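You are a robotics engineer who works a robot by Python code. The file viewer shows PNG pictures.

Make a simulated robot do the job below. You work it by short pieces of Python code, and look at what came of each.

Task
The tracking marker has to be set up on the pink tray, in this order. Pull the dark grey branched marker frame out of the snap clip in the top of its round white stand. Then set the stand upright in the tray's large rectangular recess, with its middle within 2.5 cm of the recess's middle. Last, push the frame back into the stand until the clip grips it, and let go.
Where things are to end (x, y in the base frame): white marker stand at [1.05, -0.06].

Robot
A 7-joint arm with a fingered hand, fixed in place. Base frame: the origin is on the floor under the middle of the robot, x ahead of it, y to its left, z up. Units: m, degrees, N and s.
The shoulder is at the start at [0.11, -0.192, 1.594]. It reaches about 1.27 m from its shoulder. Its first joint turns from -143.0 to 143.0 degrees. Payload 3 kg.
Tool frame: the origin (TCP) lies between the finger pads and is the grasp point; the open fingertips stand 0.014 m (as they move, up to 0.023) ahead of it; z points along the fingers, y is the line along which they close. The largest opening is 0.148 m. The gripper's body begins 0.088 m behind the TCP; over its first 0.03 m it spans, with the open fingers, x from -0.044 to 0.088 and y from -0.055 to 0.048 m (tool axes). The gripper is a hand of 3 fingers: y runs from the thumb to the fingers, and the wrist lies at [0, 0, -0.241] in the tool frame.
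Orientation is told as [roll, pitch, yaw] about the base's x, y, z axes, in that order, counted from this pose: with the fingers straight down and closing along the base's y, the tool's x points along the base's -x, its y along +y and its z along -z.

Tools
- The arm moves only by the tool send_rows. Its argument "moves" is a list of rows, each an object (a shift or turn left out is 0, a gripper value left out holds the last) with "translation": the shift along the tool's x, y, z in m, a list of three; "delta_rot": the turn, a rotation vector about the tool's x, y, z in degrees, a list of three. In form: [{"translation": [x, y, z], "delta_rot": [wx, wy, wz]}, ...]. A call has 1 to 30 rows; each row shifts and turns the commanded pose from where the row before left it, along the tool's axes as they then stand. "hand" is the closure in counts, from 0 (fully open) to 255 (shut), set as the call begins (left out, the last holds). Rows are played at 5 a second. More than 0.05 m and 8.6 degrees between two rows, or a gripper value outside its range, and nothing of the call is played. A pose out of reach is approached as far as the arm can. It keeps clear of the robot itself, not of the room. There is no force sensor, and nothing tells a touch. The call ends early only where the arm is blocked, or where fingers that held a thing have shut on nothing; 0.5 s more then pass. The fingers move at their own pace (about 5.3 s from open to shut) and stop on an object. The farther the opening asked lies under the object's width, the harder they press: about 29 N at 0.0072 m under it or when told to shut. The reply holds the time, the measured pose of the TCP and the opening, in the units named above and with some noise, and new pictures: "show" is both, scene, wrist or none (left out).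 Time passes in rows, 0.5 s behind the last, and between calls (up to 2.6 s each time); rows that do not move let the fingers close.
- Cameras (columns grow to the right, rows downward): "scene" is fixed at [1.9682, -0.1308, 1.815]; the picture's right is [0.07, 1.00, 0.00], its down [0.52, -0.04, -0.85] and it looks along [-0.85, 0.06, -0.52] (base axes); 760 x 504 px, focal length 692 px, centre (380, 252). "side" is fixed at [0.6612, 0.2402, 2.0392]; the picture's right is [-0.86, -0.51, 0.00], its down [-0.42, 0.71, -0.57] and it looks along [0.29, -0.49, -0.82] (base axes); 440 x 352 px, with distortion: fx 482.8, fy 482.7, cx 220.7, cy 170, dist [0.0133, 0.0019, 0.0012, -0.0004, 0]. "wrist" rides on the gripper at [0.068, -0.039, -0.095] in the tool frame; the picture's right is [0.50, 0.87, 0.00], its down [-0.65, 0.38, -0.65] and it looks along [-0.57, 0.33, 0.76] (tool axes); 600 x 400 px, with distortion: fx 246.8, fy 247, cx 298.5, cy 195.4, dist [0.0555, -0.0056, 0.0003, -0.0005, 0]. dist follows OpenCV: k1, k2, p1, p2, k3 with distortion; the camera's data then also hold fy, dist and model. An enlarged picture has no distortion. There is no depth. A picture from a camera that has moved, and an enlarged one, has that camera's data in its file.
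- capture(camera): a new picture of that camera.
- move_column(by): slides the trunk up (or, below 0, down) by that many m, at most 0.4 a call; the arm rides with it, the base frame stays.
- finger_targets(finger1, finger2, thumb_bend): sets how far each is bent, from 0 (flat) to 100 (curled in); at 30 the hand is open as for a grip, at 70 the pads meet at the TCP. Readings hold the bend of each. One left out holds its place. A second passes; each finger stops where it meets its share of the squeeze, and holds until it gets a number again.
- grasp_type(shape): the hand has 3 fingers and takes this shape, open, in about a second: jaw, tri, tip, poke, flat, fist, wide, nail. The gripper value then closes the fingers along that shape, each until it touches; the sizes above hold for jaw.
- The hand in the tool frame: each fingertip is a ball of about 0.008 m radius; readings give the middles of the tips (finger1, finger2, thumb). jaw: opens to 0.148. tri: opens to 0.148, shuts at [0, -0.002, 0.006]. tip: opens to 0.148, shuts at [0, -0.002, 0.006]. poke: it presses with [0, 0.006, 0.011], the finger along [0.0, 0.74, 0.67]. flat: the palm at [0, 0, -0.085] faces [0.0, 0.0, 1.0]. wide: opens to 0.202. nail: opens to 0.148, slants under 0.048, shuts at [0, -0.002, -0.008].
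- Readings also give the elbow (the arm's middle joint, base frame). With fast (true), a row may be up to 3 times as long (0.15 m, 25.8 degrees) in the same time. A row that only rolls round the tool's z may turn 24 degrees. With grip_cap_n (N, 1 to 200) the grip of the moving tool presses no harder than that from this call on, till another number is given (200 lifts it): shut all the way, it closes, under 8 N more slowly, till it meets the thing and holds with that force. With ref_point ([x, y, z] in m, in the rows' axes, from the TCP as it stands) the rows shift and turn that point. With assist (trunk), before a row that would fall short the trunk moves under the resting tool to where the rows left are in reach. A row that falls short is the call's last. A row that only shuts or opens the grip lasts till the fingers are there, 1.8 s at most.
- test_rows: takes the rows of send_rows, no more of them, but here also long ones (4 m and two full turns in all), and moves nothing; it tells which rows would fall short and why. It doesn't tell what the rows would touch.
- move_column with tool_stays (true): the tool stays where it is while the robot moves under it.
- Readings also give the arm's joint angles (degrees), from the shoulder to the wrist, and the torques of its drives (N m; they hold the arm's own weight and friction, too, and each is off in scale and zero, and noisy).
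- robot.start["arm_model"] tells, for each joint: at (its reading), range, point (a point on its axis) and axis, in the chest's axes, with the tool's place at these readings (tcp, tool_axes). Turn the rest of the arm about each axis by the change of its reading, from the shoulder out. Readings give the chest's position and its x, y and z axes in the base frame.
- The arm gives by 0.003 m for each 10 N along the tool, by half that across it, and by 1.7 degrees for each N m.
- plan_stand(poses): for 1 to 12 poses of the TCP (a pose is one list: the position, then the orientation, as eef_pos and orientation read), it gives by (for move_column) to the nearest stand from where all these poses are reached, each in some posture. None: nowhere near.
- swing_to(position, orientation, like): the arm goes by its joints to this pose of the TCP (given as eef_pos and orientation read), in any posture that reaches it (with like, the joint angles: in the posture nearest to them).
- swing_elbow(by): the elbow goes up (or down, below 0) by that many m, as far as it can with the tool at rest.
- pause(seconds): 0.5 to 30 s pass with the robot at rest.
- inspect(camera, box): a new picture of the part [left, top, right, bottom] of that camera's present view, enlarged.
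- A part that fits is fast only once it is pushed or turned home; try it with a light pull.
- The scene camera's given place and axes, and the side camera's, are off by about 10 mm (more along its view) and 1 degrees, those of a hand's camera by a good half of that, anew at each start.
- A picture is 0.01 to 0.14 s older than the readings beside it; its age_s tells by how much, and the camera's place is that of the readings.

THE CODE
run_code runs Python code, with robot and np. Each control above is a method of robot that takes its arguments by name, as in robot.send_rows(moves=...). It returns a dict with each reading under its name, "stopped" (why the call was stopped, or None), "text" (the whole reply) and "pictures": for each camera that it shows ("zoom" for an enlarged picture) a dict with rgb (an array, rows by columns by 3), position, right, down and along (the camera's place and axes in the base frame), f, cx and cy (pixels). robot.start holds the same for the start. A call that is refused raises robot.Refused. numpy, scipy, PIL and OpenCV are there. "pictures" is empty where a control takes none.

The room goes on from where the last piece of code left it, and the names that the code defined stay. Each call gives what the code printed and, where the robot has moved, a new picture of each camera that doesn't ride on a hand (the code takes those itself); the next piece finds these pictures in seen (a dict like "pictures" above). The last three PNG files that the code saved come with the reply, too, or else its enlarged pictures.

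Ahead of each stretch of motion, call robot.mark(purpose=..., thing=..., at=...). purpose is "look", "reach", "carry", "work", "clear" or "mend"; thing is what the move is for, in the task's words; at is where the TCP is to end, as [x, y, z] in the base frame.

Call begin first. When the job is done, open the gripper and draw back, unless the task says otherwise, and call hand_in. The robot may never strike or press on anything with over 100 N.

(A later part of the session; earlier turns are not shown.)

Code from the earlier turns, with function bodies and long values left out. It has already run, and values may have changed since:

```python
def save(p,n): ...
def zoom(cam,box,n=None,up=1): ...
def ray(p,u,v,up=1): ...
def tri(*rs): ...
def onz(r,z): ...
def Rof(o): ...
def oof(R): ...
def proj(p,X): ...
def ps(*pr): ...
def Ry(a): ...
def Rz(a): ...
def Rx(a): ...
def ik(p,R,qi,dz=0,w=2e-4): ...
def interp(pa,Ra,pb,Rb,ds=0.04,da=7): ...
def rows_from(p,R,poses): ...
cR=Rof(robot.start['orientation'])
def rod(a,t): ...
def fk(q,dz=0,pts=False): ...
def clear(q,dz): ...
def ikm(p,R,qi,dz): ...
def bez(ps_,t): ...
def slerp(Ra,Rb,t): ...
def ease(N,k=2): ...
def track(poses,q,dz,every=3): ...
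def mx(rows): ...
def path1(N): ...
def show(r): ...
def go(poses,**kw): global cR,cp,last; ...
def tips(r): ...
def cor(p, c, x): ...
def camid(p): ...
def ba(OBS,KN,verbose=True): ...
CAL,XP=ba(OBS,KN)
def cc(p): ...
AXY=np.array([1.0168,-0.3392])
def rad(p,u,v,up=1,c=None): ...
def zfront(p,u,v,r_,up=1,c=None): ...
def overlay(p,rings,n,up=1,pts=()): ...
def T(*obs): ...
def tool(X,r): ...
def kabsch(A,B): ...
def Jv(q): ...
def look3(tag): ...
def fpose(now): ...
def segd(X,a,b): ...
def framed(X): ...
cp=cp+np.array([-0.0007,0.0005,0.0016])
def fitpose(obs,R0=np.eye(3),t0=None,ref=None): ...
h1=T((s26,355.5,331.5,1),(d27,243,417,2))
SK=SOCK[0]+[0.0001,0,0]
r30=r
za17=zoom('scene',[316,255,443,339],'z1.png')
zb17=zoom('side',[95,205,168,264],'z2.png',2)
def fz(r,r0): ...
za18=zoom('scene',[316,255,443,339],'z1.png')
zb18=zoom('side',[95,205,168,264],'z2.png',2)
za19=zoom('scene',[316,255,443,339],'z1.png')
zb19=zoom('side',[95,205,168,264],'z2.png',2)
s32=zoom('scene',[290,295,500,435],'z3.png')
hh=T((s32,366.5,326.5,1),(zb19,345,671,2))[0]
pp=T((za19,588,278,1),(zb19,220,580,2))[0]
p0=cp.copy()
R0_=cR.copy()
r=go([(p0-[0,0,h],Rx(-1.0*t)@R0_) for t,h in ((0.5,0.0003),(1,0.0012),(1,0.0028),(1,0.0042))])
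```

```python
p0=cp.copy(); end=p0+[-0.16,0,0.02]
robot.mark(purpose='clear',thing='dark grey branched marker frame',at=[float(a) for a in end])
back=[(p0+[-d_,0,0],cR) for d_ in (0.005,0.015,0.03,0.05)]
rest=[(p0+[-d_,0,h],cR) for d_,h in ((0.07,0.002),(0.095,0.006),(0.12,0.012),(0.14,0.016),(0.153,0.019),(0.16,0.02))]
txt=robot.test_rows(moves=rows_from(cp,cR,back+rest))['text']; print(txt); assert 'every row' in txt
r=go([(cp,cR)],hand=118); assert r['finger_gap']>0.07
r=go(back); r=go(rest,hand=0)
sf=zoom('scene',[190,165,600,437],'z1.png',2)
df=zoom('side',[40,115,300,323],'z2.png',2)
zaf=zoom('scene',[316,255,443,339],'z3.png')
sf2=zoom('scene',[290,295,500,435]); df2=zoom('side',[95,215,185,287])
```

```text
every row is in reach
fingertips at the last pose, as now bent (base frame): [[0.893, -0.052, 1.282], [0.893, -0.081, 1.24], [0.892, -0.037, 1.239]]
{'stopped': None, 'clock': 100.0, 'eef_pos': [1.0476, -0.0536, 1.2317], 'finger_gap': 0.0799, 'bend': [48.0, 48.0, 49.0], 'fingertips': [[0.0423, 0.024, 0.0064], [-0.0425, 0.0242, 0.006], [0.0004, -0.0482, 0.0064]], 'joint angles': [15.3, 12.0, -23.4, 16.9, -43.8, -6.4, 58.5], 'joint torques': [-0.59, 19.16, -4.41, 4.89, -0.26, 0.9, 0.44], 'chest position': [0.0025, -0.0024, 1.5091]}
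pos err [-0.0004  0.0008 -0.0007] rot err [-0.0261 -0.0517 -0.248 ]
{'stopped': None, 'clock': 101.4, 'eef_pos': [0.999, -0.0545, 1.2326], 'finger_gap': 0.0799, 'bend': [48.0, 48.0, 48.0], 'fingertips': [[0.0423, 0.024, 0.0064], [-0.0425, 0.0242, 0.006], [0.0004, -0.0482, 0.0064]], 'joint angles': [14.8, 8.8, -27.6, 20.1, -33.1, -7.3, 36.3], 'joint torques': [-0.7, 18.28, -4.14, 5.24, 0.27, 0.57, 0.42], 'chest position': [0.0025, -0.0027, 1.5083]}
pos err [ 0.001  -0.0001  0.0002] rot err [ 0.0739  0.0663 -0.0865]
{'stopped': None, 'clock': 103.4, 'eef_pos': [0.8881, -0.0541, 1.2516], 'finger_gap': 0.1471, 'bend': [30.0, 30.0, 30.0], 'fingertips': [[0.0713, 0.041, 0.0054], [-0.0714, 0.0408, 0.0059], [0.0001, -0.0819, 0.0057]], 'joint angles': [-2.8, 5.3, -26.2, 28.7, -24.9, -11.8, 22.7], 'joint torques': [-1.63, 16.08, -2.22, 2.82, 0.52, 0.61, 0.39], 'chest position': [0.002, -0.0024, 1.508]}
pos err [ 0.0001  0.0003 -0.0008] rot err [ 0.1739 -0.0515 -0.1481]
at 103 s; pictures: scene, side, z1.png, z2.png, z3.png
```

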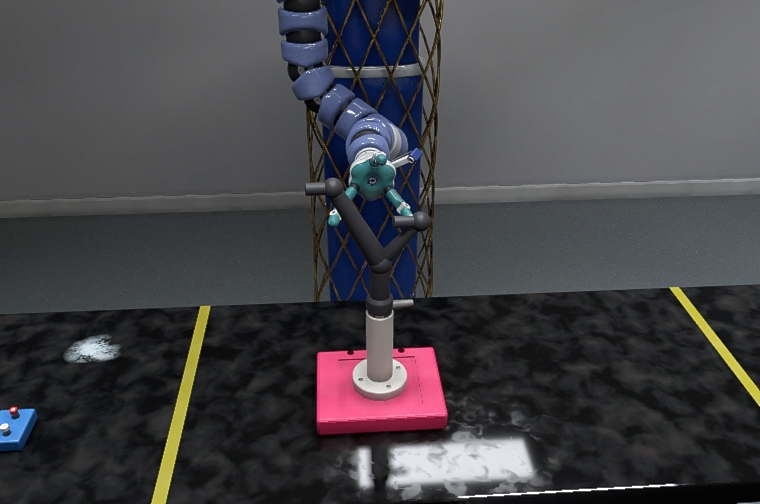

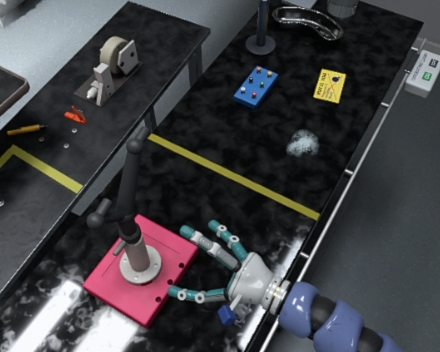

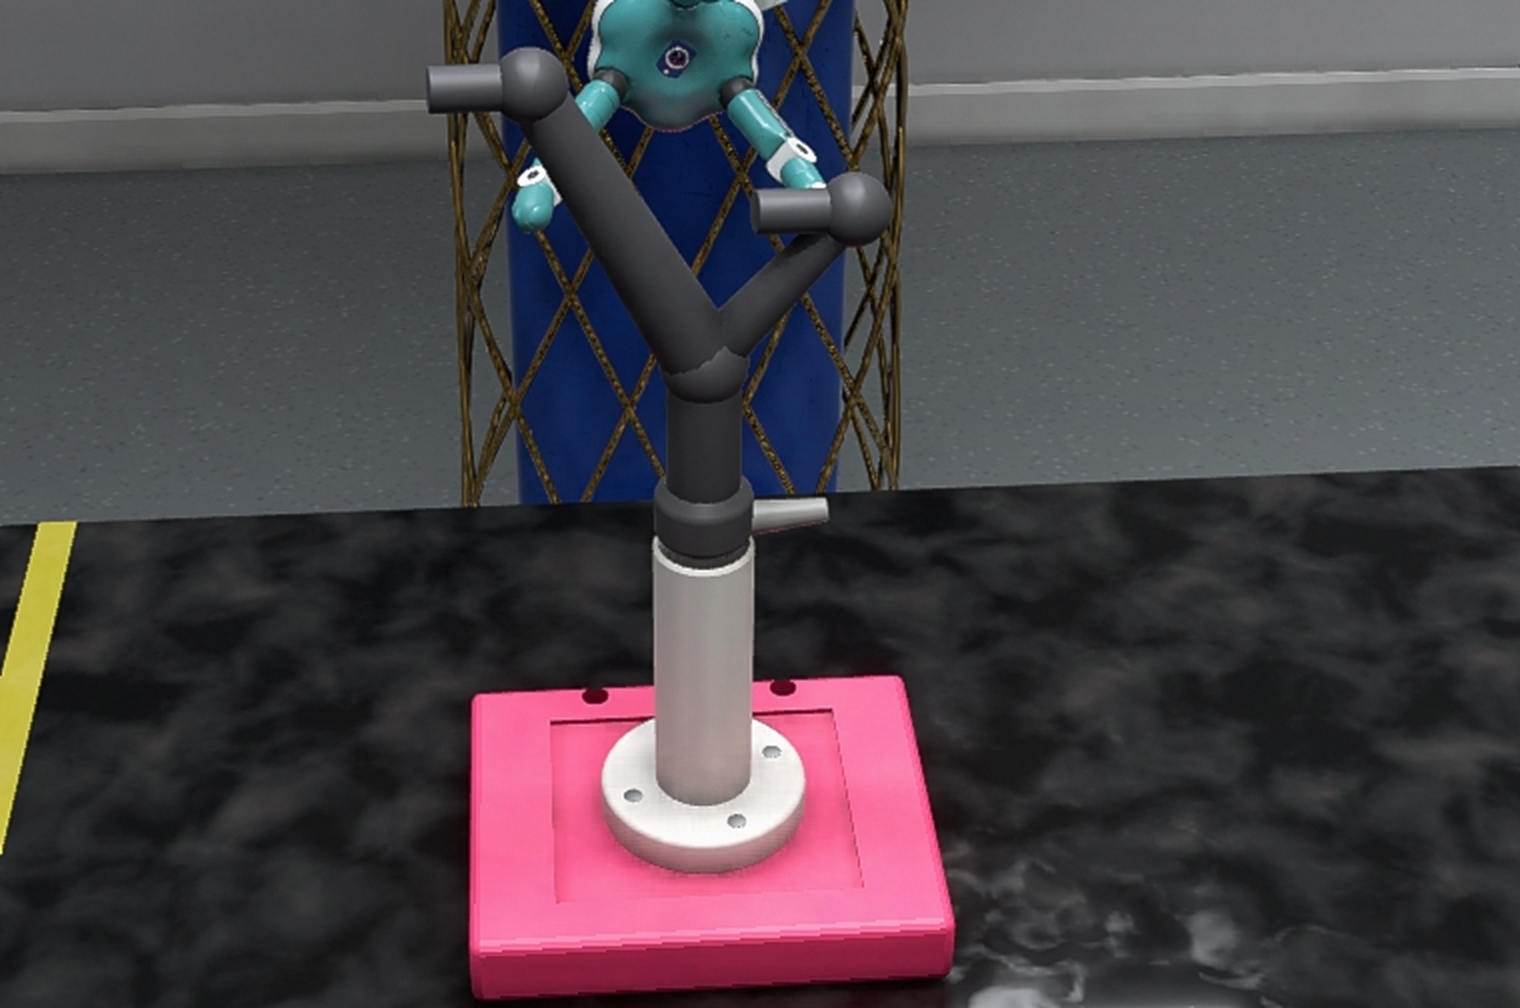

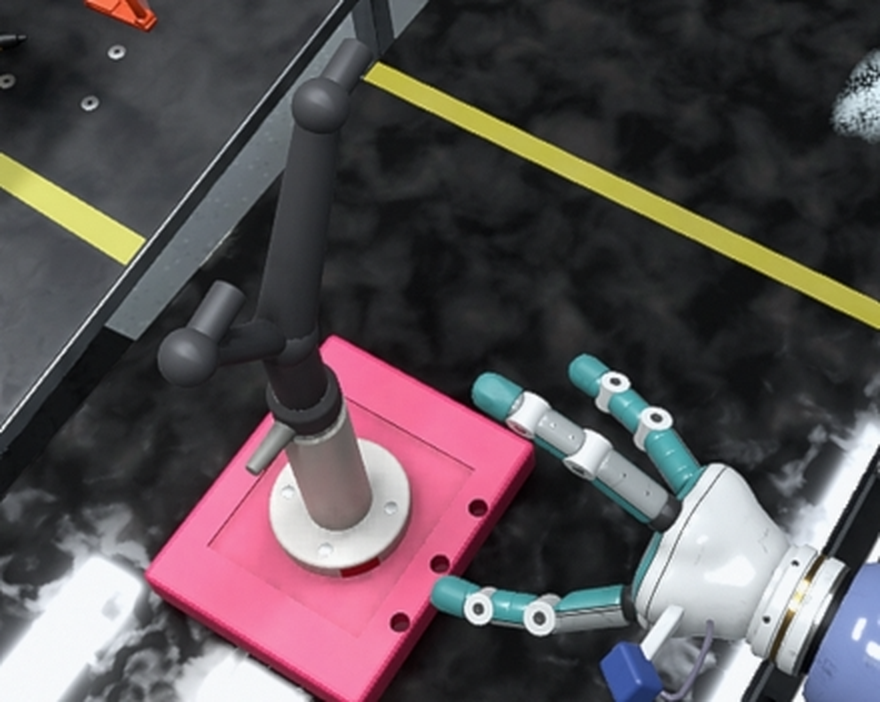

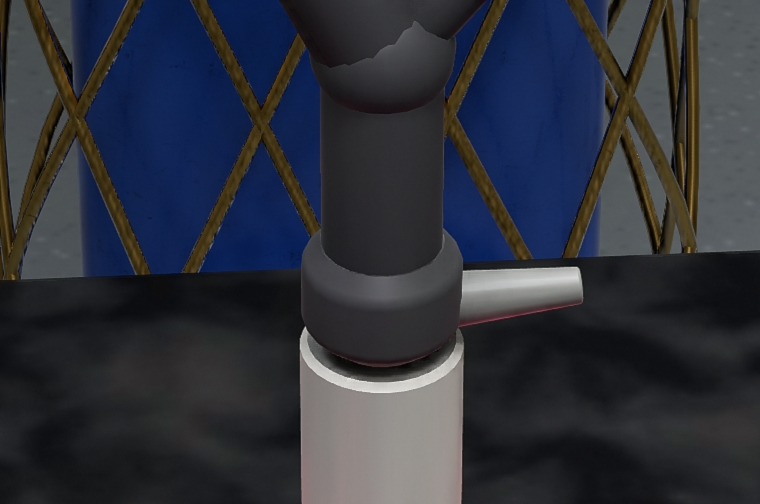

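```python
now={'ballL':T((sf,529,84,2),(df,320,106,2))[0],'ballS':T((sf,855,208,2),(df,188,357,2))[0],'pintip':T((zaf,581,285,1),(df,254,469,2))[0],
     'sh1':T((sf,737,821,2),(df,289,492,2))[0],'sh2':T((sf,771.5,751,2),(df,325,550,2))[0]}
Rk,tk=fpose(now); print('base',Rk@np.r_[AXY,0.95]+tk)
print('tray holes moved (mm)',(T((sf,595,696,2),(df,478,508,2))[0]-XP['hole1'])*1000,(T((sf,783,688,2),(df,400,622,2))[0]-XP['hole3'])*1000)
```

```text
rot [0.0693 0.0762 0.8057] res [0.0001 0.0006 0.0005 0.0005 0.0002]
1.09 [ 1.0491 -0.0596  1.122 ]
1.103 [ 1.0491 -0.0596  1.135 ]
1.197 [ 1.0492 -0.0597  1.229 ]
base [ 1.0489 -0.0594  0.982 ]
tray holes moved (mm) [-0.1128  0.29   -0.1093] [-0.1218 -0.0331 -0.0621]
at 103 s; pictures: none, as the robot has not moved
```

Request:
hand_in()

```text
Handed in.
```

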